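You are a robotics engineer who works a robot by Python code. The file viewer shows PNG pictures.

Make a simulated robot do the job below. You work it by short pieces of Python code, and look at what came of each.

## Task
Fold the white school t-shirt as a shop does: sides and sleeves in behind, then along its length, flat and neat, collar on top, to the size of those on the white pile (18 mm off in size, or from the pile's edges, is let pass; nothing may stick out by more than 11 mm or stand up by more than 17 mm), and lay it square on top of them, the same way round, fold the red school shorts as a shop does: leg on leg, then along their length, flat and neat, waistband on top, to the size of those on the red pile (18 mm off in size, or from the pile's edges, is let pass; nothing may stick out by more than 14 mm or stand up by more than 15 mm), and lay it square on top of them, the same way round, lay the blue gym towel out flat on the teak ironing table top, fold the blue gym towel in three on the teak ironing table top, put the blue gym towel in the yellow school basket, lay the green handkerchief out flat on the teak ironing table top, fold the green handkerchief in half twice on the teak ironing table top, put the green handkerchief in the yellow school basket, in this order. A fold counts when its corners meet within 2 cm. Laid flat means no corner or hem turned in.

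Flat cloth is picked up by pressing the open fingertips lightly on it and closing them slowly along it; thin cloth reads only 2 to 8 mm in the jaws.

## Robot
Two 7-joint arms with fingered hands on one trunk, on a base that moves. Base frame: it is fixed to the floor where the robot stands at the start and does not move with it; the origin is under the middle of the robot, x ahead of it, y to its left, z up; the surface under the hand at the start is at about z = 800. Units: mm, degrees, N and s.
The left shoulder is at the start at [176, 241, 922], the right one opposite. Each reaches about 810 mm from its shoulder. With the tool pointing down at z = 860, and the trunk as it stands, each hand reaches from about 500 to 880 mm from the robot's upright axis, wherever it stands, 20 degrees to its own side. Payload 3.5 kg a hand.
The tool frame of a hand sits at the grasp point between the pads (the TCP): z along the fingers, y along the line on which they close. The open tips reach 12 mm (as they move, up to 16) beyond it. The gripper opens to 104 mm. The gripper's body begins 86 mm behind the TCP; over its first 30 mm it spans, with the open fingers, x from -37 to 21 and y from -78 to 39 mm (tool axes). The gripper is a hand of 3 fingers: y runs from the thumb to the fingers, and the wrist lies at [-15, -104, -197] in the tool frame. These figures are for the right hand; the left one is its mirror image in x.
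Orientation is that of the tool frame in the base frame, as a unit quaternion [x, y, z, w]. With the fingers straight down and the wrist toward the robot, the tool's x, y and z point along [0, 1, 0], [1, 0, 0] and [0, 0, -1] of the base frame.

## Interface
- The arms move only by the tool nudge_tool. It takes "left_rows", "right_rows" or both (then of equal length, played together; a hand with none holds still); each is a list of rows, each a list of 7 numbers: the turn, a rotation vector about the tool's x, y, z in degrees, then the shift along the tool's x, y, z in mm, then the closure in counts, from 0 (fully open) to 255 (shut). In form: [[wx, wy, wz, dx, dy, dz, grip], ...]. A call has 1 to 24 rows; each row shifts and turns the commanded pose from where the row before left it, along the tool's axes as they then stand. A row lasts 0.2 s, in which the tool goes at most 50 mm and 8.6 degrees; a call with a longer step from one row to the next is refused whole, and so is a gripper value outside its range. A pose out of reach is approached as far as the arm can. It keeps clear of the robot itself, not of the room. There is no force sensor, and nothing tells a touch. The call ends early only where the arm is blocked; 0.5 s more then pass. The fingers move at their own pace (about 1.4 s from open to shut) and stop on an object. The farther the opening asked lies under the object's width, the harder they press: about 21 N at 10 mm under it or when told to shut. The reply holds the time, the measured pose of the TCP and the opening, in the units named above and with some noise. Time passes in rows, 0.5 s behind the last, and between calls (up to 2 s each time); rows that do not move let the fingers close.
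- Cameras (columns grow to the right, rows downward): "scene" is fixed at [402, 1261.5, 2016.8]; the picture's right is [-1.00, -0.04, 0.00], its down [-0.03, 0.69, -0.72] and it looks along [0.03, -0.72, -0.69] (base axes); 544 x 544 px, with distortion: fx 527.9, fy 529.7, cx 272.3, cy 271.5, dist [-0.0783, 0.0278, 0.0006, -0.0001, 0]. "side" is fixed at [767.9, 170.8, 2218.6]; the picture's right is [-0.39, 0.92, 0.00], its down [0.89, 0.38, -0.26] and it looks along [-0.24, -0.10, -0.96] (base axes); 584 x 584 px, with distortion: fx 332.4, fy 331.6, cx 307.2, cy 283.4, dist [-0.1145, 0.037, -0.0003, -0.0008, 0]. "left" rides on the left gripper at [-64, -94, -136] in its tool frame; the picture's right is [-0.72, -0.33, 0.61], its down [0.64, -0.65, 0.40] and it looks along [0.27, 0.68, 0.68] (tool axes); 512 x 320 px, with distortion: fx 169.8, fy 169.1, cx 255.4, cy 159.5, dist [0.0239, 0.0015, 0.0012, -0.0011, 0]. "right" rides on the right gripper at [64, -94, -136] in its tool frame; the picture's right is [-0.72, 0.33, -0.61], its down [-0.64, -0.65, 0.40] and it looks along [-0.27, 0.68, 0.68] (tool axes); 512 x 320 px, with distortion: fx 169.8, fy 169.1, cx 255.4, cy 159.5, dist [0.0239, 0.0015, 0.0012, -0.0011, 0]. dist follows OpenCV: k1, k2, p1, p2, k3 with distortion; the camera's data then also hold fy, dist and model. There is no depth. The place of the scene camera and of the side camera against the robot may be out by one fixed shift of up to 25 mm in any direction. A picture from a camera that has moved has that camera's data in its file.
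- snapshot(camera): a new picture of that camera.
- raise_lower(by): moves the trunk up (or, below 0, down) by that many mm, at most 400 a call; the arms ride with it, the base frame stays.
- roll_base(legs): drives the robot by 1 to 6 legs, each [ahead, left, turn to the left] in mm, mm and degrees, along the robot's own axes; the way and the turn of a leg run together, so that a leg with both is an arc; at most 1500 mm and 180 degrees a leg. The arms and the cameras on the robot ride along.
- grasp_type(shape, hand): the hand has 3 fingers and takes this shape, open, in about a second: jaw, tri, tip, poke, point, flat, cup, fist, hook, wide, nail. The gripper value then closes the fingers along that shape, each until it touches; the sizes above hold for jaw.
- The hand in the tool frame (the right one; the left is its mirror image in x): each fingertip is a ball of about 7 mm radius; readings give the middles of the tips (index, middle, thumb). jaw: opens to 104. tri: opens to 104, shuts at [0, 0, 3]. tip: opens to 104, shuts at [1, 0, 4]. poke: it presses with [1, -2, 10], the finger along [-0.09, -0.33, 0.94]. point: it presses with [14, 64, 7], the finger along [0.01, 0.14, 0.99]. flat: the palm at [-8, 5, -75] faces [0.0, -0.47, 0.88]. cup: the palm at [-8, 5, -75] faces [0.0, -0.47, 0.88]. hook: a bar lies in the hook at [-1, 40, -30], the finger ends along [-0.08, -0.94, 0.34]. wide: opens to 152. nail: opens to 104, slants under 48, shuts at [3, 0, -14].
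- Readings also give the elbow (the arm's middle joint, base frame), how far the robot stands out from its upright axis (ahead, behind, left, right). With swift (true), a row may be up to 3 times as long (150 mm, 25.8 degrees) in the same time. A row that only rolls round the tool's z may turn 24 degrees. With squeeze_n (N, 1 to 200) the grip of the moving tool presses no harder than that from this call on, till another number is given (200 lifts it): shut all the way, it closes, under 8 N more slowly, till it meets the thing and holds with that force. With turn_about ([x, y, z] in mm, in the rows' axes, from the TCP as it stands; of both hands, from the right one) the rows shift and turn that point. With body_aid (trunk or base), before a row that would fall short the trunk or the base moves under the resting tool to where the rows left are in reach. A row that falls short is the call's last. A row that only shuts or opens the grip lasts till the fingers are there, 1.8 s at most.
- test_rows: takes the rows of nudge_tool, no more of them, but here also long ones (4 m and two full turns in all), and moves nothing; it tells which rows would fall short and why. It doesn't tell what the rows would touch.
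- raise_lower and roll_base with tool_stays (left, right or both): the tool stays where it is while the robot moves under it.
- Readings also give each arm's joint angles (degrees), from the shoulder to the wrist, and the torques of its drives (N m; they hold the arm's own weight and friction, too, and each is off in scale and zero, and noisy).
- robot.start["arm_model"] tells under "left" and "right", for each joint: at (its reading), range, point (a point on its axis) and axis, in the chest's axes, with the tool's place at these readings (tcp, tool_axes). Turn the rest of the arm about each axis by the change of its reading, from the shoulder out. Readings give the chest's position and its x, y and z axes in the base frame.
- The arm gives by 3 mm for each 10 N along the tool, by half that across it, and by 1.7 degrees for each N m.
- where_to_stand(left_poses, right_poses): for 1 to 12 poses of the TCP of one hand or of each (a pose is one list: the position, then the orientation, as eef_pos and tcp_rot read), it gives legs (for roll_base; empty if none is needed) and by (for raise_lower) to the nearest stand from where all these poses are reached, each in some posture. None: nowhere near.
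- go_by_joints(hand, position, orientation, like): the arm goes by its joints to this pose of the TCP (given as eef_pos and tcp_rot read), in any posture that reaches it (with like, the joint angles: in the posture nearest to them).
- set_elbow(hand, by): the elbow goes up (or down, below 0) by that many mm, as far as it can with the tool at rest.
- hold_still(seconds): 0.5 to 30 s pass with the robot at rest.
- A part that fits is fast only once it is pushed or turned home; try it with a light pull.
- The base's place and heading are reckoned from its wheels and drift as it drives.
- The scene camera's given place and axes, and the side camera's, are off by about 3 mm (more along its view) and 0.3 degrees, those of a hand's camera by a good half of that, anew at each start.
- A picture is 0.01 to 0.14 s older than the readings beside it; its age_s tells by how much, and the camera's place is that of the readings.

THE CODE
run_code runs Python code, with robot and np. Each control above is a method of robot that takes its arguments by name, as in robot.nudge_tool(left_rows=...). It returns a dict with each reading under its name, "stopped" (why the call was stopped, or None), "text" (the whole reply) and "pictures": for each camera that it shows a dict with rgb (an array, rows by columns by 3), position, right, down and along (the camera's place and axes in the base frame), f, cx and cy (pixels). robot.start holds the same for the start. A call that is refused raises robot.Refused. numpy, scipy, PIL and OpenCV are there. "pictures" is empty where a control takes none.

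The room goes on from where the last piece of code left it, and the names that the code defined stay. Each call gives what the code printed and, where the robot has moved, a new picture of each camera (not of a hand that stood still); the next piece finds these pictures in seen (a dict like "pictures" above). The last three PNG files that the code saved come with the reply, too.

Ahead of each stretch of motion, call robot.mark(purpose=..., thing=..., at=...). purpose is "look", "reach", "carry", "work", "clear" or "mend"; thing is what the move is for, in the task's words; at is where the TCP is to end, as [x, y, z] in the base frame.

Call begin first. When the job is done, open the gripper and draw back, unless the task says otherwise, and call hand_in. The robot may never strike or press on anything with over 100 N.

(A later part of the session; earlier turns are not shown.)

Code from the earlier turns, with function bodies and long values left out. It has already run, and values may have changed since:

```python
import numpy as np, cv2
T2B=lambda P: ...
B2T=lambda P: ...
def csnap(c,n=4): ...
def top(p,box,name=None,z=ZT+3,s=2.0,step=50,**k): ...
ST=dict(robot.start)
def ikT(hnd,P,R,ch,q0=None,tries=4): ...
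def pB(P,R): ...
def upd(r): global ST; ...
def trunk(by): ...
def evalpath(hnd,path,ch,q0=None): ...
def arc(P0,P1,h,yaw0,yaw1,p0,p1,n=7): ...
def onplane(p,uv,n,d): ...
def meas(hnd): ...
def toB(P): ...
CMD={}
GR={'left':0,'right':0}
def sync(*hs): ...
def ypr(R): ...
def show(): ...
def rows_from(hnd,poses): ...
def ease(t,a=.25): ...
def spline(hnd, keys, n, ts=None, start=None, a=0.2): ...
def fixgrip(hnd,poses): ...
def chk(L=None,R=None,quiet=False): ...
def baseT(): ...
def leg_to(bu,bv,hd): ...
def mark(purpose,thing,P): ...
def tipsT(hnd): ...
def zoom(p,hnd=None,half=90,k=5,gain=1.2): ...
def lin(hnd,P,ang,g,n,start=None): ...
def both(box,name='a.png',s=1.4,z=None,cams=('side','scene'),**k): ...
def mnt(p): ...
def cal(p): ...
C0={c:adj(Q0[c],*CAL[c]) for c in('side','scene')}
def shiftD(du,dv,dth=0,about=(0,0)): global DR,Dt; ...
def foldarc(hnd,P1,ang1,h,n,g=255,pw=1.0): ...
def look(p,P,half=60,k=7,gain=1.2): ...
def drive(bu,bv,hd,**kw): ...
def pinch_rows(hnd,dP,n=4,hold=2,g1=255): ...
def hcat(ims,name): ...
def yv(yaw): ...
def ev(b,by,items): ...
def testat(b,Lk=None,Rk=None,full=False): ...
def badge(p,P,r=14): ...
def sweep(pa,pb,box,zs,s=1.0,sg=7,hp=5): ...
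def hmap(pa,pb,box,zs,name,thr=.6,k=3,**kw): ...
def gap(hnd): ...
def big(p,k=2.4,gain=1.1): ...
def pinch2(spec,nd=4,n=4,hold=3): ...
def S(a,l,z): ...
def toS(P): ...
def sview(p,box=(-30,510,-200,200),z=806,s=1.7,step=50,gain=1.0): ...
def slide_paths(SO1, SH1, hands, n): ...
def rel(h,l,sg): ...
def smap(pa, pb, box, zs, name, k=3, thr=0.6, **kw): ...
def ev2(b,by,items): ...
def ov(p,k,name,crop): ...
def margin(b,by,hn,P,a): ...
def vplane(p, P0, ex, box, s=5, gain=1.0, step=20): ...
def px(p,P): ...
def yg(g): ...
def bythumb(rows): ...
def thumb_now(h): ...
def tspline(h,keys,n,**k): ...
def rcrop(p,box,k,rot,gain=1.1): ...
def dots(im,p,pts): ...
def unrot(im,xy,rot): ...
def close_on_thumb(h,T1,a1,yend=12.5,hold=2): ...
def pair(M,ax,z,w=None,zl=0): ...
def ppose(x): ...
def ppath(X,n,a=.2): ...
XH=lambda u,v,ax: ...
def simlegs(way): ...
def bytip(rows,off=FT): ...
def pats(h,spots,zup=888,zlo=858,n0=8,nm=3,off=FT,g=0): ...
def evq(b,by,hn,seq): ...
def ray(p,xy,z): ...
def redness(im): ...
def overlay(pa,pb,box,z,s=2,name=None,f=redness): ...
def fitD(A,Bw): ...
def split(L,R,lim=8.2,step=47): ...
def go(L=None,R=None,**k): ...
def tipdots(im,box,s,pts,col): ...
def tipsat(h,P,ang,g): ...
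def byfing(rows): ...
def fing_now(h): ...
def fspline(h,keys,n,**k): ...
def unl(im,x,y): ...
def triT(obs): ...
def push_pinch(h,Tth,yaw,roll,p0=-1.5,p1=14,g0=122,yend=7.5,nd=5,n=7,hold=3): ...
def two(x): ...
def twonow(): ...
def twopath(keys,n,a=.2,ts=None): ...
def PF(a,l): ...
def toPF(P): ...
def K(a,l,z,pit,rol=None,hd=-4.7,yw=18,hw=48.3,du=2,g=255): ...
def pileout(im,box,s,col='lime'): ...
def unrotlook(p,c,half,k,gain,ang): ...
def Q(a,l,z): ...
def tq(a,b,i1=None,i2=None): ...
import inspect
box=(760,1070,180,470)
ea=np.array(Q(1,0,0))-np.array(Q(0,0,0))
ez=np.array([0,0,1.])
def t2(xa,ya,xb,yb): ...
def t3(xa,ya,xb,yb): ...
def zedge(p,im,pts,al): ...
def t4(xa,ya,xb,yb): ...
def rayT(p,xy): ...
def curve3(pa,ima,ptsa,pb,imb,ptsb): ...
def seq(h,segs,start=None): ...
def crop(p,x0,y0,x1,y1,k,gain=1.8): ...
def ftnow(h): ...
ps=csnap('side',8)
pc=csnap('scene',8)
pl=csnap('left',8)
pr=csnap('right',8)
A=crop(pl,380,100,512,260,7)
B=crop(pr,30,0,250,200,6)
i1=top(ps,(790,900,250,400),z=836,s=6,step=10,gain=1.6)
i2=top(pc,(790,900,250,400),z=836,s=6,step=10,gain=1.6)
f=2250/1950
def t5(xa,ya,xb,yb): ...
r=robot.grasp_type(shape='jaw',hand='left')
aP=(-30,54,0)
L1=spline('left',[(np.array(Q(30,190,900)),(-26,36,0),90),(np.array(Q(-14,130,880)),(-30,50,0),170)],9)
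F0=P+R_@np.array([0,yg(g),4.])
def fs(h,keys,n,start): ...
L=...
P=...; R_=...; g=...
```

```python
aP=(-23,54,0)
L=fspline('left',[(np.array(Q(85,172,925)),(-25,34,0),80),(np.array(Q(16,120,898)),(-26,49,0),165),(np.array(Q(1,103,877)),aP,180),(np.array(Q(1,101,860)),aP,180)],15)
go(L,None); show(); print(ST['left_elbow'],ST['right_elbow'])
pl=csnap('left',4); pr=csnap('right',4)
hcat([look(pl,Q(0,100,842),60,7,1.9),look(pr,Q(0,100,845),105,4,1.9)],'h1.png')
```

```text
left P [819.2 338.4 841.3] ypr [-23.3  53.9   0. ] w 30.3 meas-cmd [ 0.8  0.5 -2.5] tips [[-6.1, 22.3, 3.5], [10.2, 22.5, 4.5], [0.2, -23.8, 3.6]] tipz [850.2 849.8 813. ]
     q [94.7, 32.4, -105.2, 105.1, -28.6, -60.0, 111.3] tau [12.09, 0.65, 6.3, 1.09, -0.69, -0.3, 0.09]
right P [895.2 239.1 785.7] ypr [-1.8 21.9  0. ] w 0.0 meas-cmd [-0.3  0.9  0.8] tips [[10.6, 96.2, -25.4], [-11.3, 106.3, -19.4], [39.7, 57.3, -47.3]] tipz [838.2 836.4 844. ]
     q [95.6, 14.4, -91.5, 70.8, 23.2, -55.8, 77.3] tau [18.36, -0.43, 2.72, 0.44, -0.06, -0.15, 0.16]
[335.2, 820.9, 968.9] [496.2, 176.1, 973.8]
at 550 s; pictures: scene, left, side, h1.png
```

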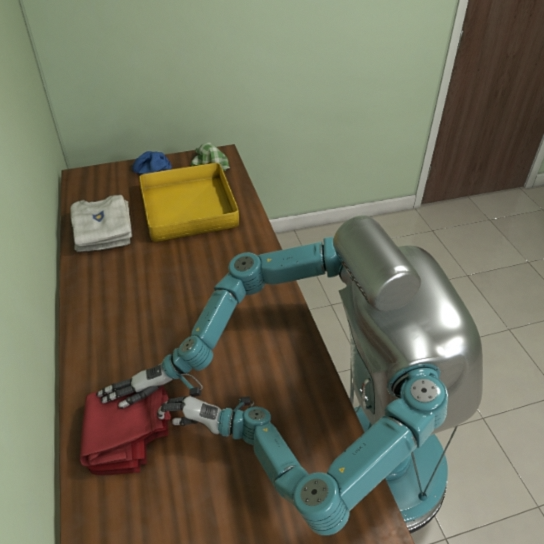

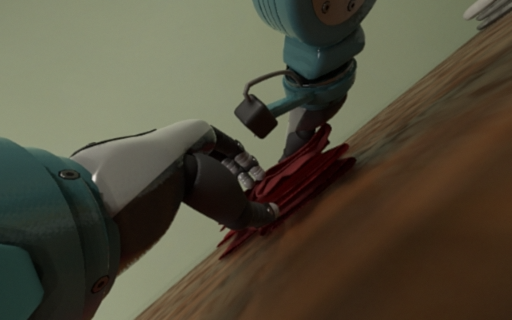

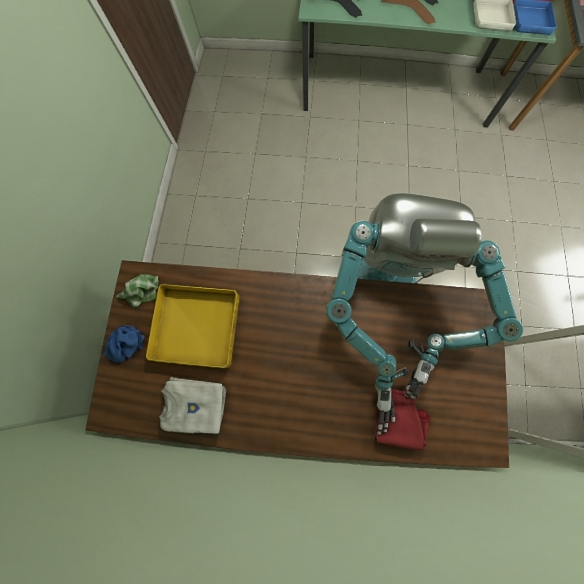

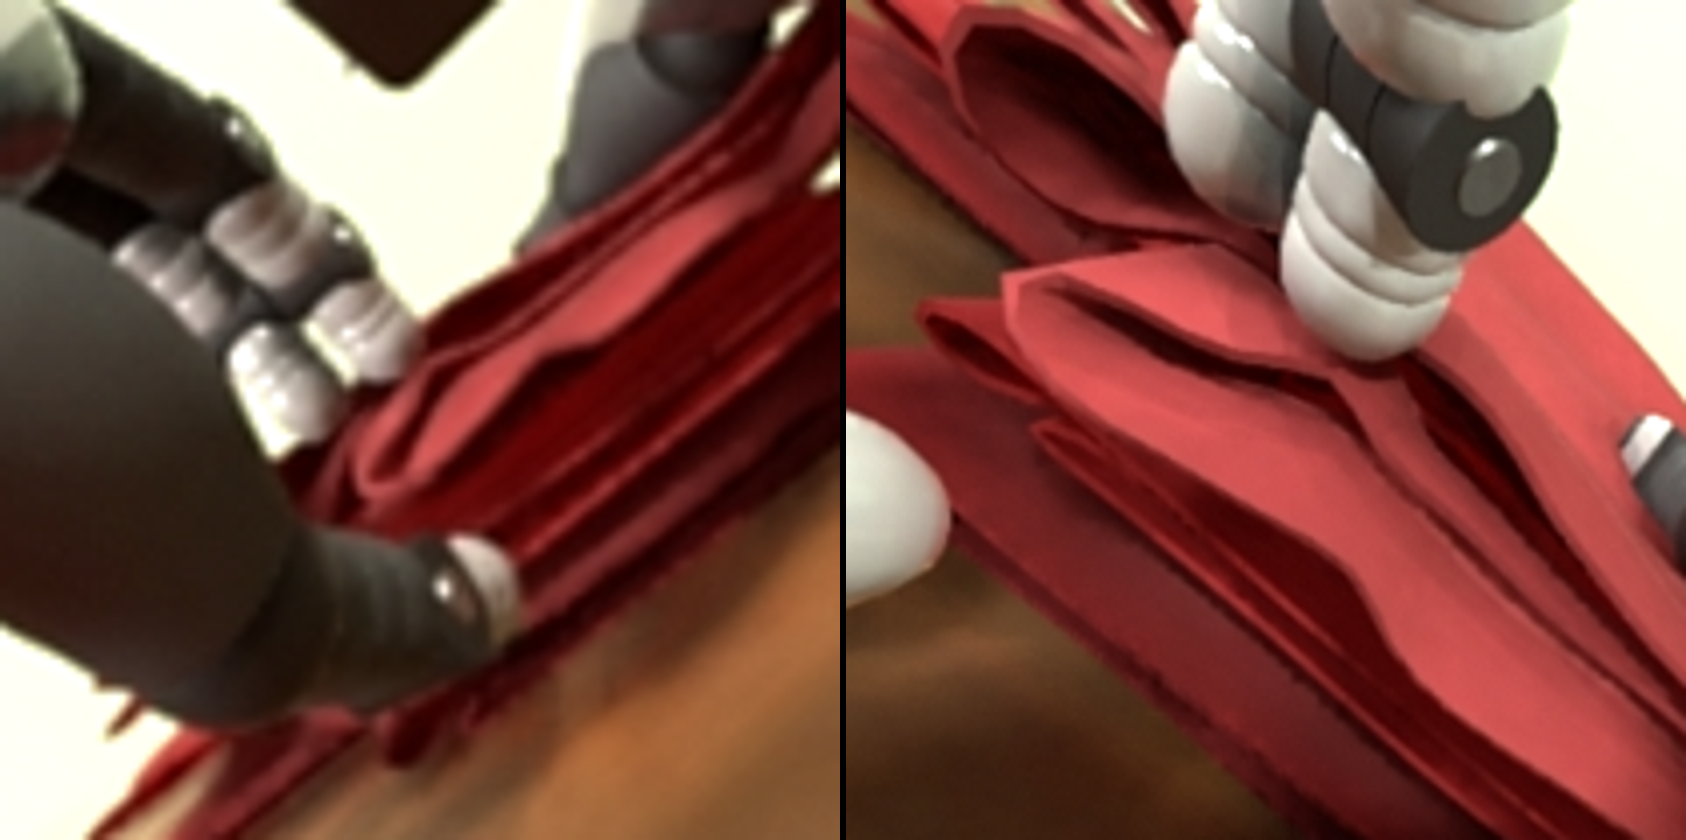

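```python
L=bythumb(seq('left',[([(Q(-12,106,822),aP,218)],3,0),([(Q(-7,104.5,827),aP,238)],2,0),([(Q(-4.5,104,831.5),aP,255)],2,0)],start=(thumb_now('left'),aP,180)))
L+=[L[-1]]*3
go(L,None); show()
pl=csnap('left',4); pr=csnap('right',4)
hcat([look(pl,Q(0,100,842),60,7,1.9),look(pr,Q(0,100,845),105,4,1.9)],'h1.png')
```

```text
left P [828.9 332.9 838.3] ypr [-23.3  53.7   0.1] w 5.3 meas-cmd [-1.2 -1.3 -1.4] tips [[-6.1, 7.2, 4.7], [10.9, 11.5, 3.7], [0.9, -10.2, 2.8]] tipz [834.3 838.4 821.4]
     q [94.1, 31.0, -104.6, 101.9, -28.8, -58.2, 111.9] tau [12.41, 0.51, 7.02, -0.69, -0.73, -0.58, 0.0]
right P [896.5 238.8 785.2] ypr [-2.3 21.5  0.1] w 0.0 meas-cmd [0.9 0.5 0.3] tips [[12.0, 95.8, -24.7], [-10.6, 106.4, -20.7], [39.7, 57.3, -47.3]] tipz [836.3 836.5 843.3]
     q [95.7, 14.3, -91.3, 70.4, 23.8, -56.0, 77.1] tau [18.14, -2.12, 2.69, 2.07, 0.07, 0.33, 0.02]
at 553 s; pictures: scene, right, left, side, h1.png
```

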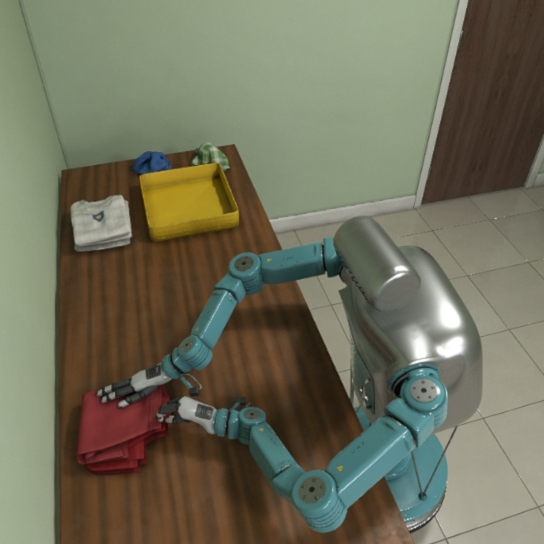

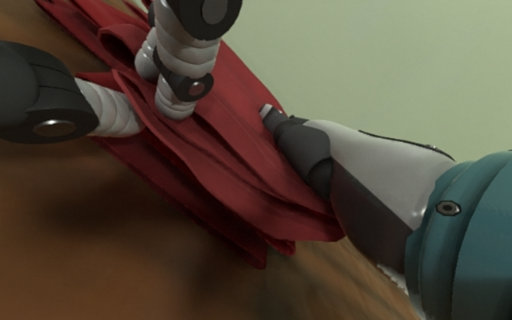

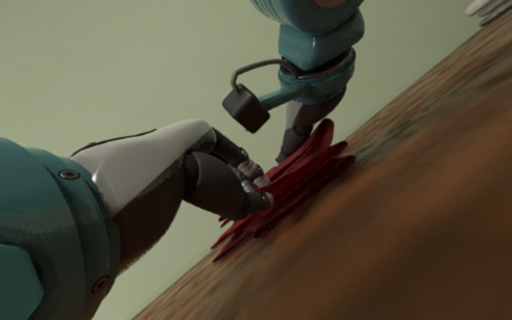

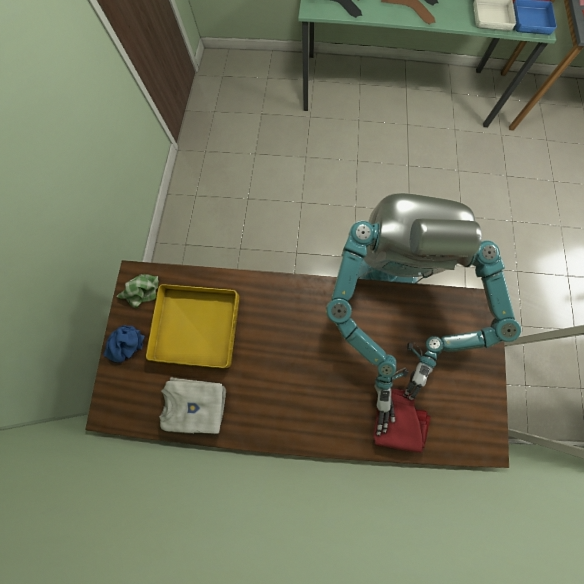

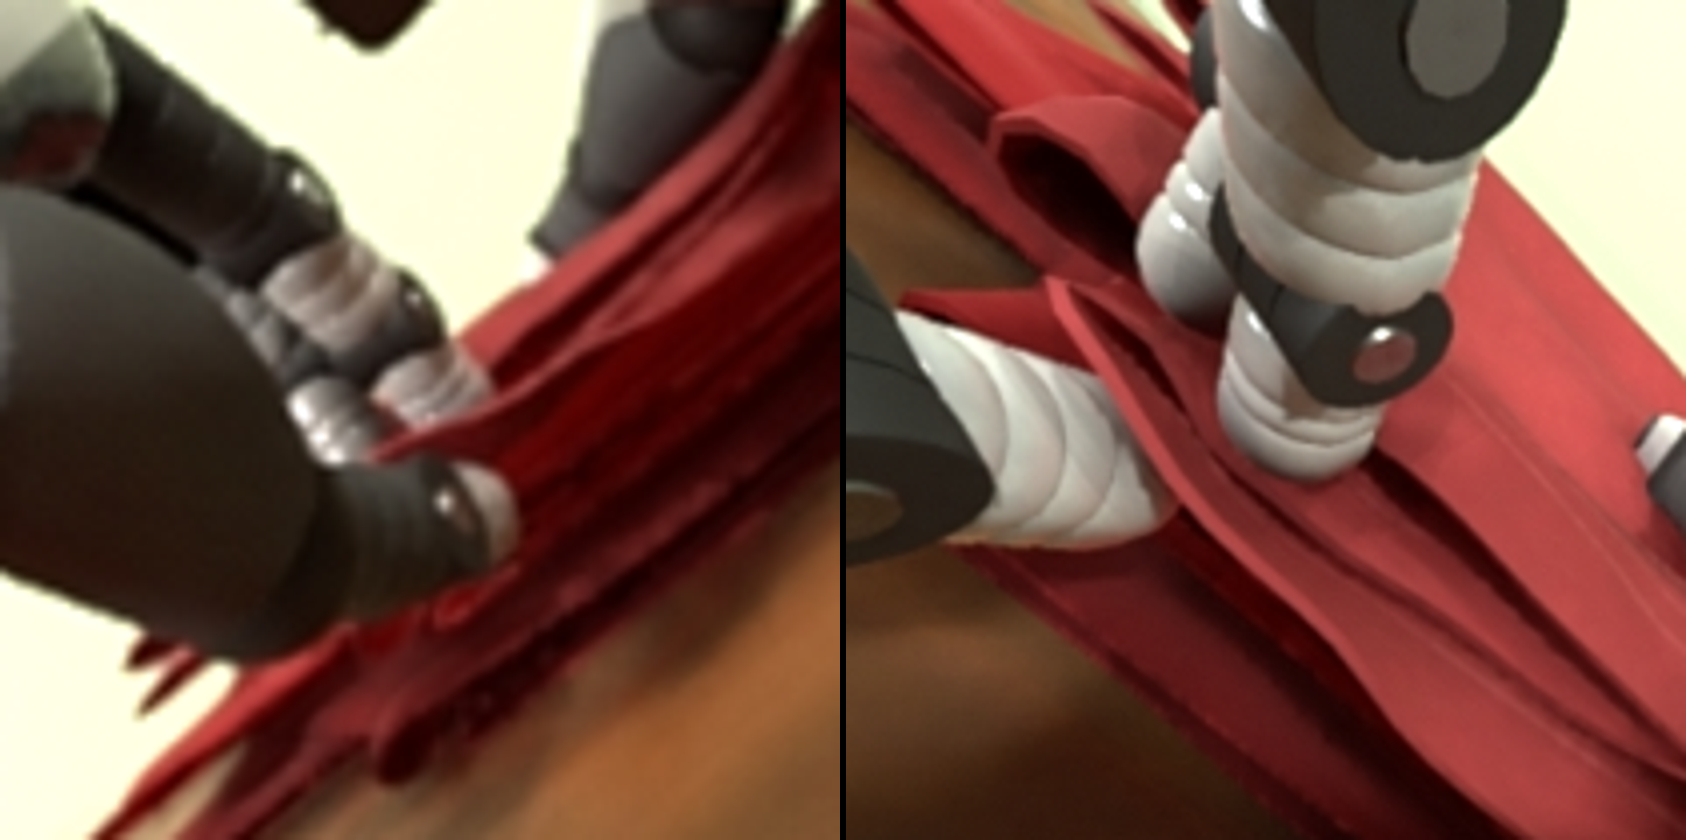

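```python
ps=csnap('side',10); pc=csnap('scene',10)
i1=top(ps,box,z=822,s=3,gain=1.5); i2=top(pc,box,z=815,s=3,gain=1.5)
pileout(i1,box,3); pileout(i2,box,3)
hcat([i1,i2],'h3.png')
i3=top(C0['scene'],box,z=815,s=3,gain=1.5); pileout(i3,box,3); hcat([i3,i2],'h2.png')
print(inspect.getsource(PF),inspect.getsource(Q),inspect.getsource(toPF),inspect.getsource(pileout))
```

```text
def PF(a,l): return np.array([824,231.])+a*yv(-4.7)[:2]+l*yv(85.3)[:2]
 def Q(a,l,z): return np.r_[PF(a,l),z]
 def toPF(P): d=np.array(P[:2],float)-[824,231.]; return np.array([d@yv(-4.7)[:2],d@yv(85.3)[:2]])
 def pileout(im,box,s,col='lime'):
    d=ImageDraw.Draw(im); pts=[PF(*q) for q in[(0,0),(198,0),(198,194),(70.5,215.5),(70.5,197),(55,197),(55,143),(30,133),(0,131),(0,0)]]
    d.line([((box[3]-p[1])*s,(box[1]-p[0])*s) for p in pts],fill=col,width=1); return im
at 555 s; pictures: h3.png, h2.png
```

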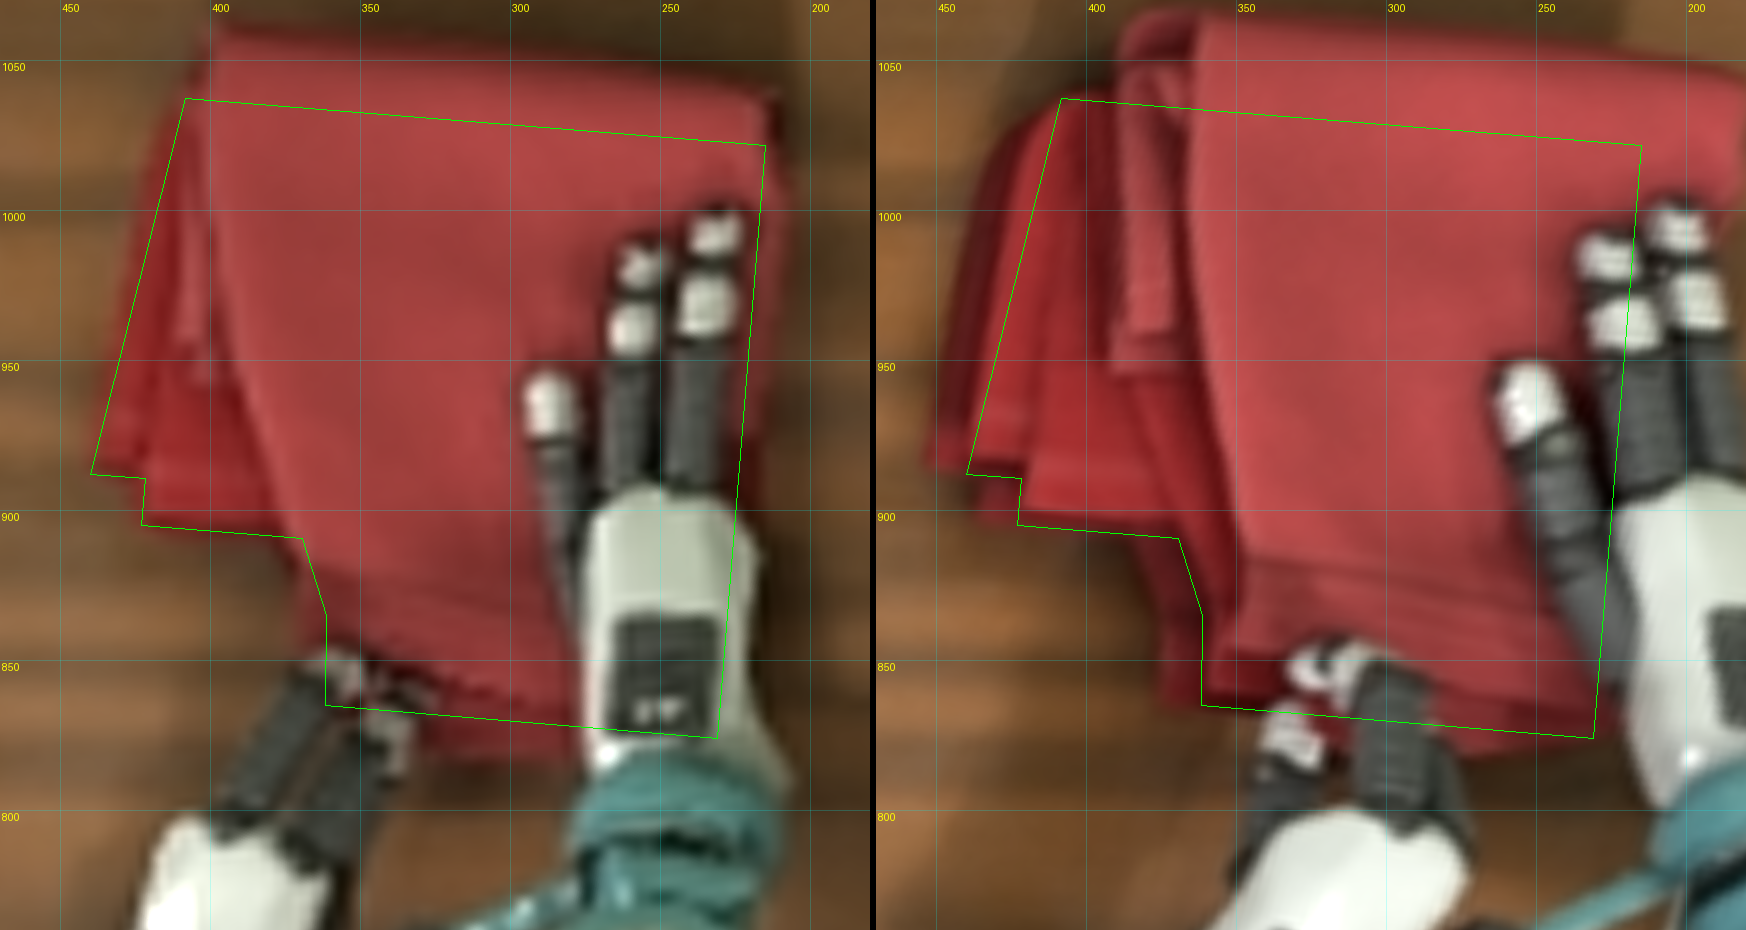

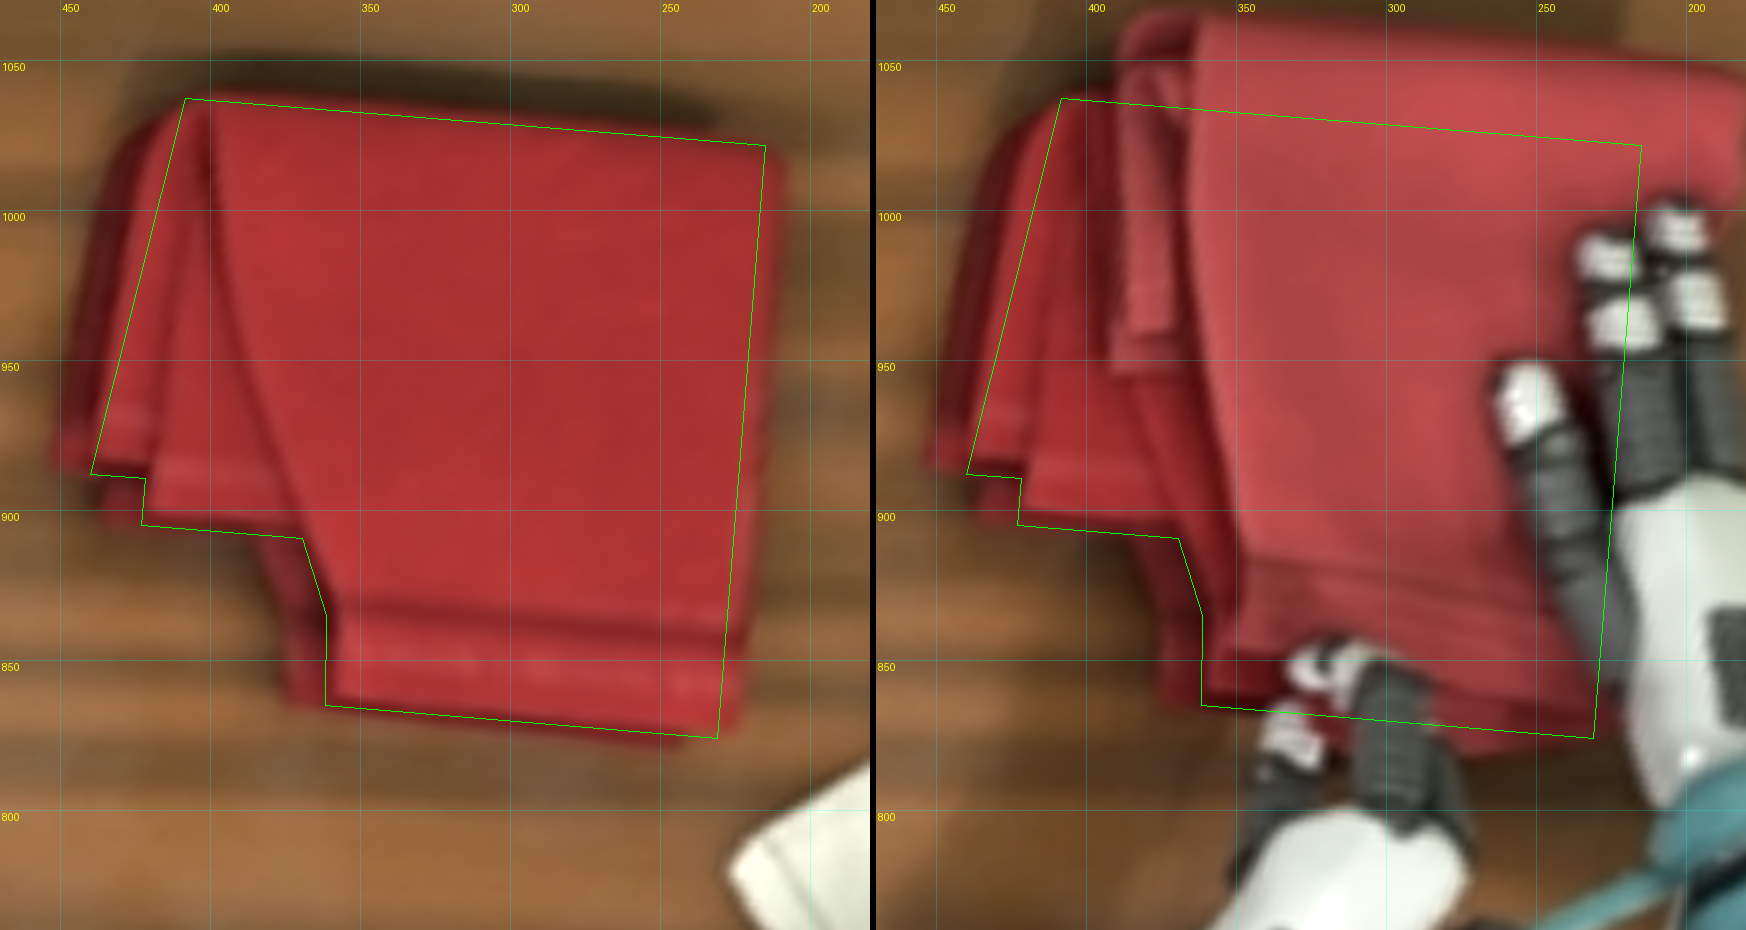

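```python
ps1,pc1=ps,pc
ps=csnap('side',10); pc=csnap('scene',10); pl=csnap('left',4); pr=csnap('right',4)
box=(780,1090,180,470)
i0=top(seen['side'] if False else ps1,box,z=845,s=3,gain=1.5); i1=top(ps,box,z=845,s=3,gain=1.5)
pileout(i0,box,3); pileout(i1,box,3); hcat([i0,i1],'h3.png')
look(pc,Q(110,130,835),60,13,1.9).save('h2.png')
big(pr,3,1.7).save('h1.png')
sync(); show()
```

```text
left P [828.9 332.9 838.3] ypr [-23.3  53.7   0.1] w 5.3 meas-cmd [0. 0. 0.] tips [[-6.1, 7.2, 4.7], [10.9, 11.5, 3.7], [0.9, -10.2, 2.8]] tipz [834.3 838.4 821.4]
     q [94.1, 31.0, -104.6, 101.9, -28.8, -58.2, 111.9] tau [12.41, 0.51, 7.02, -0.69, -0.73, -0.58, 0.0]
right P [896.5 238.8 785.2] ypr [-2.3 21.5  0.1] w 0.0 meas-cmd [0. 0. 0.] tips [[12.0, 95.8, -24.7], [-10.6, 106.4, -20.7], [39.7, 57.3, -47.3]] tipz [836.3 836.5 843.3]
     q [95.7, 14.3, -91.3, 70.4, 23.8, -56.0, 77.1] tau [18.14, -2.12, 2.69, 2.07, 0.07, 0.33, 0.02]
at 559 s; pictures: h3.png, h2.png, h1.png
```

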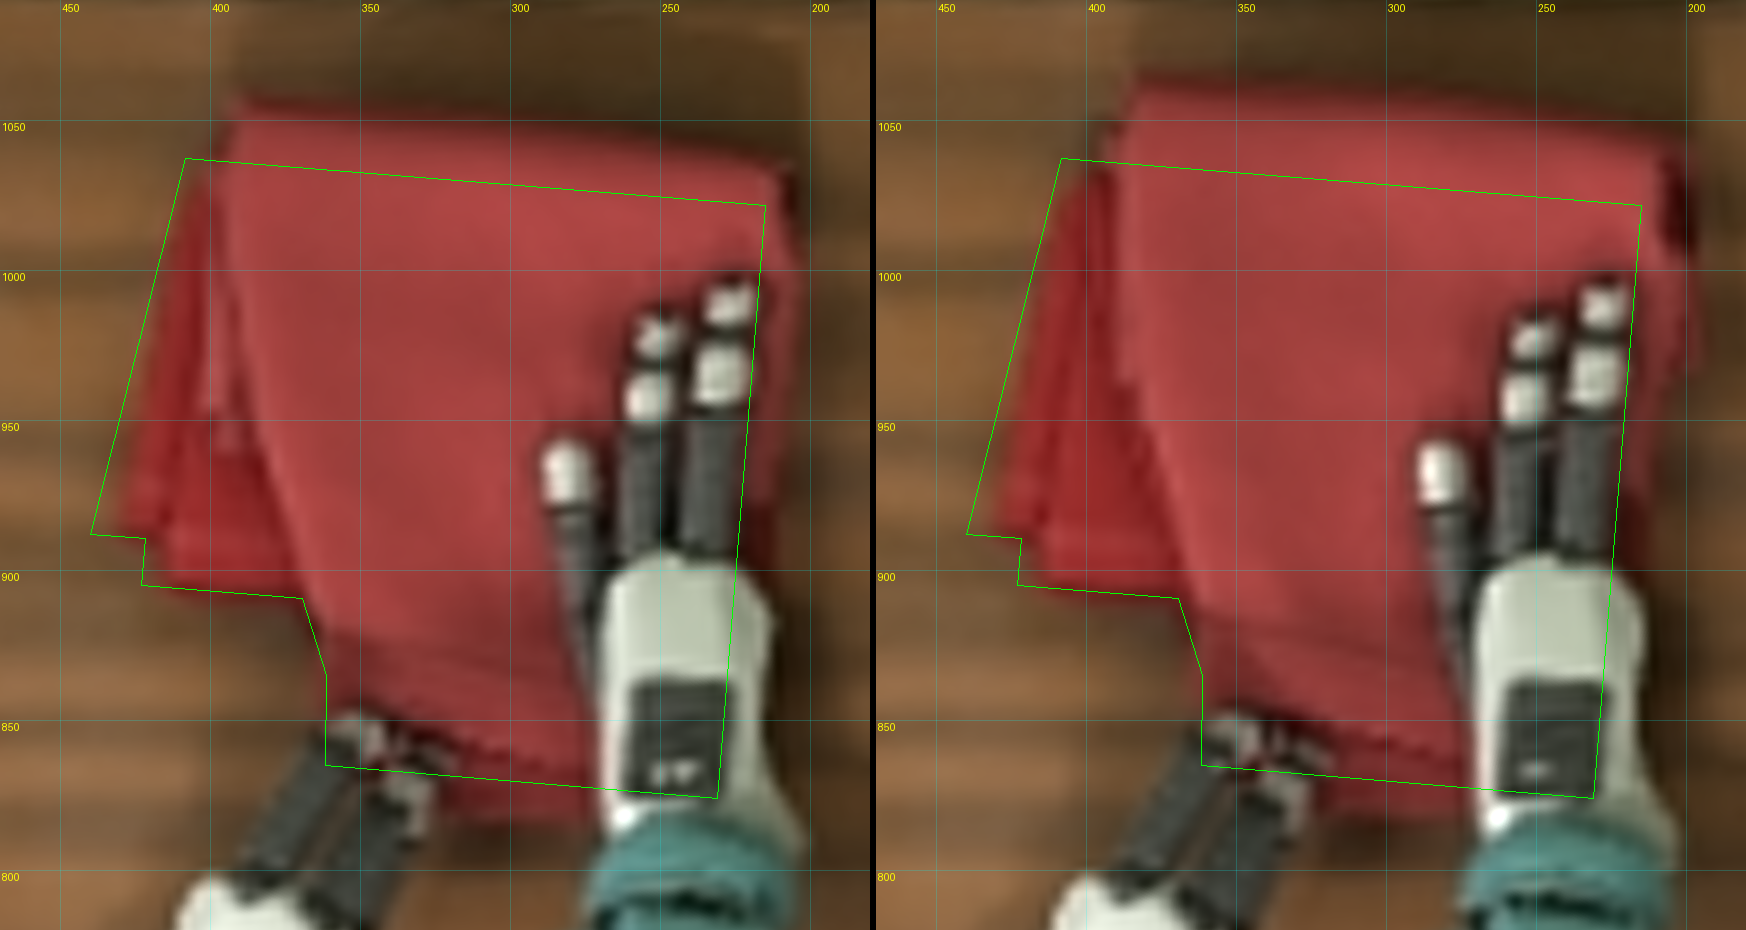

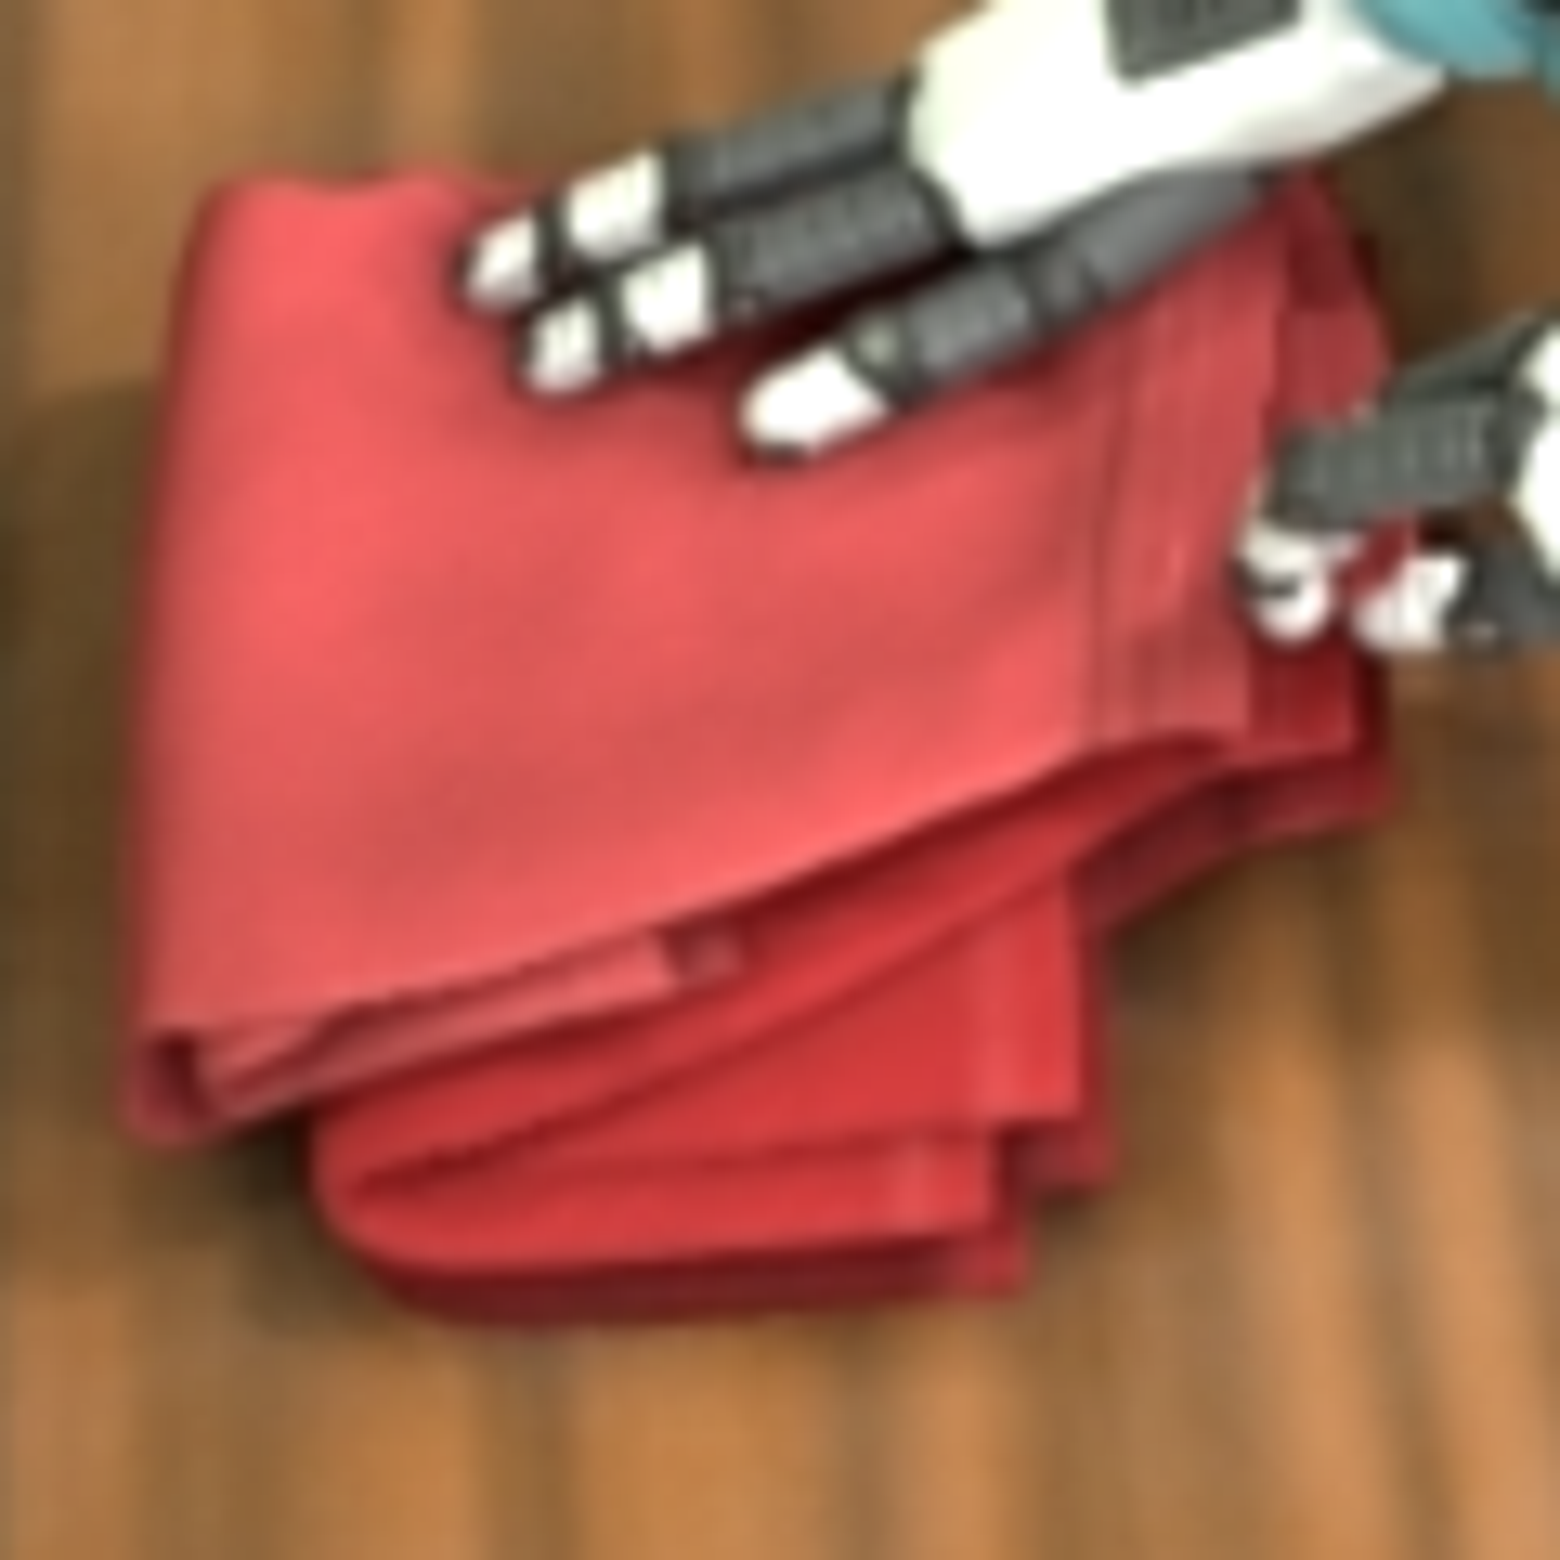

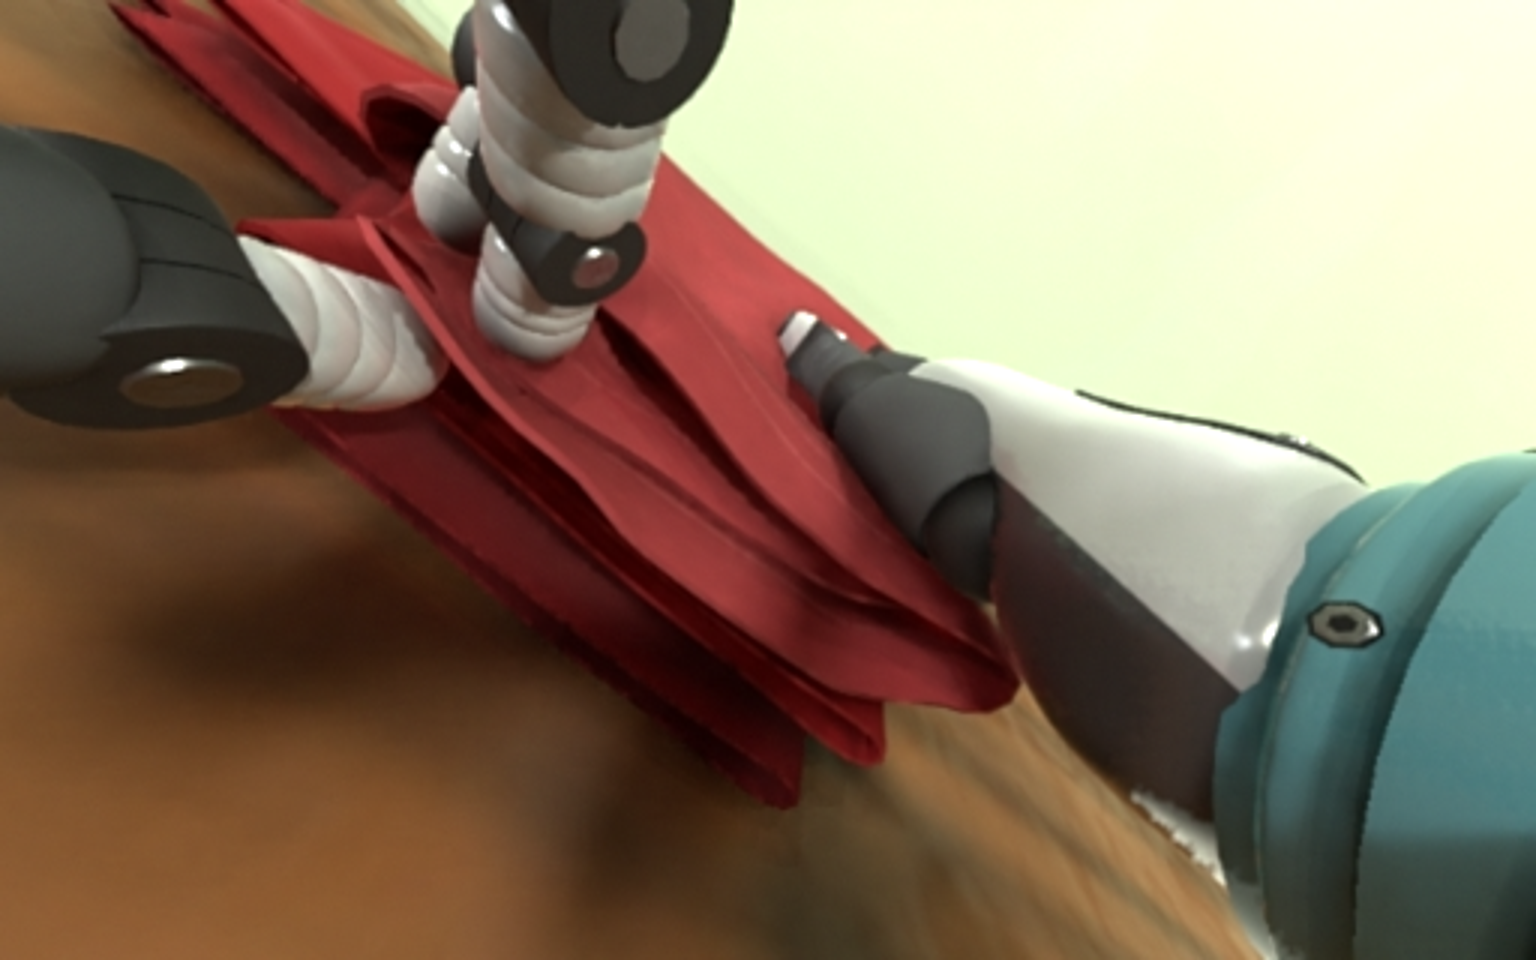

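```python
PL,RL=CMD['left']; PR,RR=CMD['right']
L=[(PL+t*(-5*ea+16*ez),RL,255) for t in (.4,.8,1,1)]
R=[(PR+t*45*ez,RR,0) for t in (.2,.55,.85,1)]
mark('mend','red school shorts',L[-1][0])
go(L,R); show()
ps=csnap('side',10); pc=csnap('scene',10); pl=csnap('left',4); pr=csnap('right',4)
i1=top(ps,box,z=845,s=3,gain=1.5); i2=top(pc,box,z=835,s=3,gain=1.5)
pileout(i1,box,3); pileout(i2,box,3); hcat([i1,i2],'h3.png')
big(pr,3,1.7).save('h1.png')
```

```text
left P [826.  334.2 854.8] ypr [-23.3  53.9   0. ] w 3.9 meas-cmd [2.1 0.9 0.5] tips [[-7.0, 6.9, 3.8], [10.2, 8.1, 3.3], [-0.3, -7.2, 1.3]] tipz [851.1 852.4 841.2]
     q [96.8, 32.1, -104.7, 105.0, -26.0, -59.4, 110.4] tau [11.73, 0.89, 6.69, 1.3, -0.73, -0.39, 0.05]
right P [895.8 238.6 828.2] ypr [-1.9 21.  -0.1] w 95.8 meas-cmd [-0.7 -0.1 -2. ] tips [[12.0, 95.8, -24.7], [-10.6, 106.4, -20.7], [39.7, 57.3, -47.3]] tipz [878.6 878.7 885.8]
     q [100.8, 15.2, -90.6, 73.1, 29.9, -59.0, 73.7] tau [22.31, -1.15, 3.87, 0.78, -0.56, 0.32, 0.2]
at 561 s; pictures: scene, right, left, side, h3.png, h1.png
```

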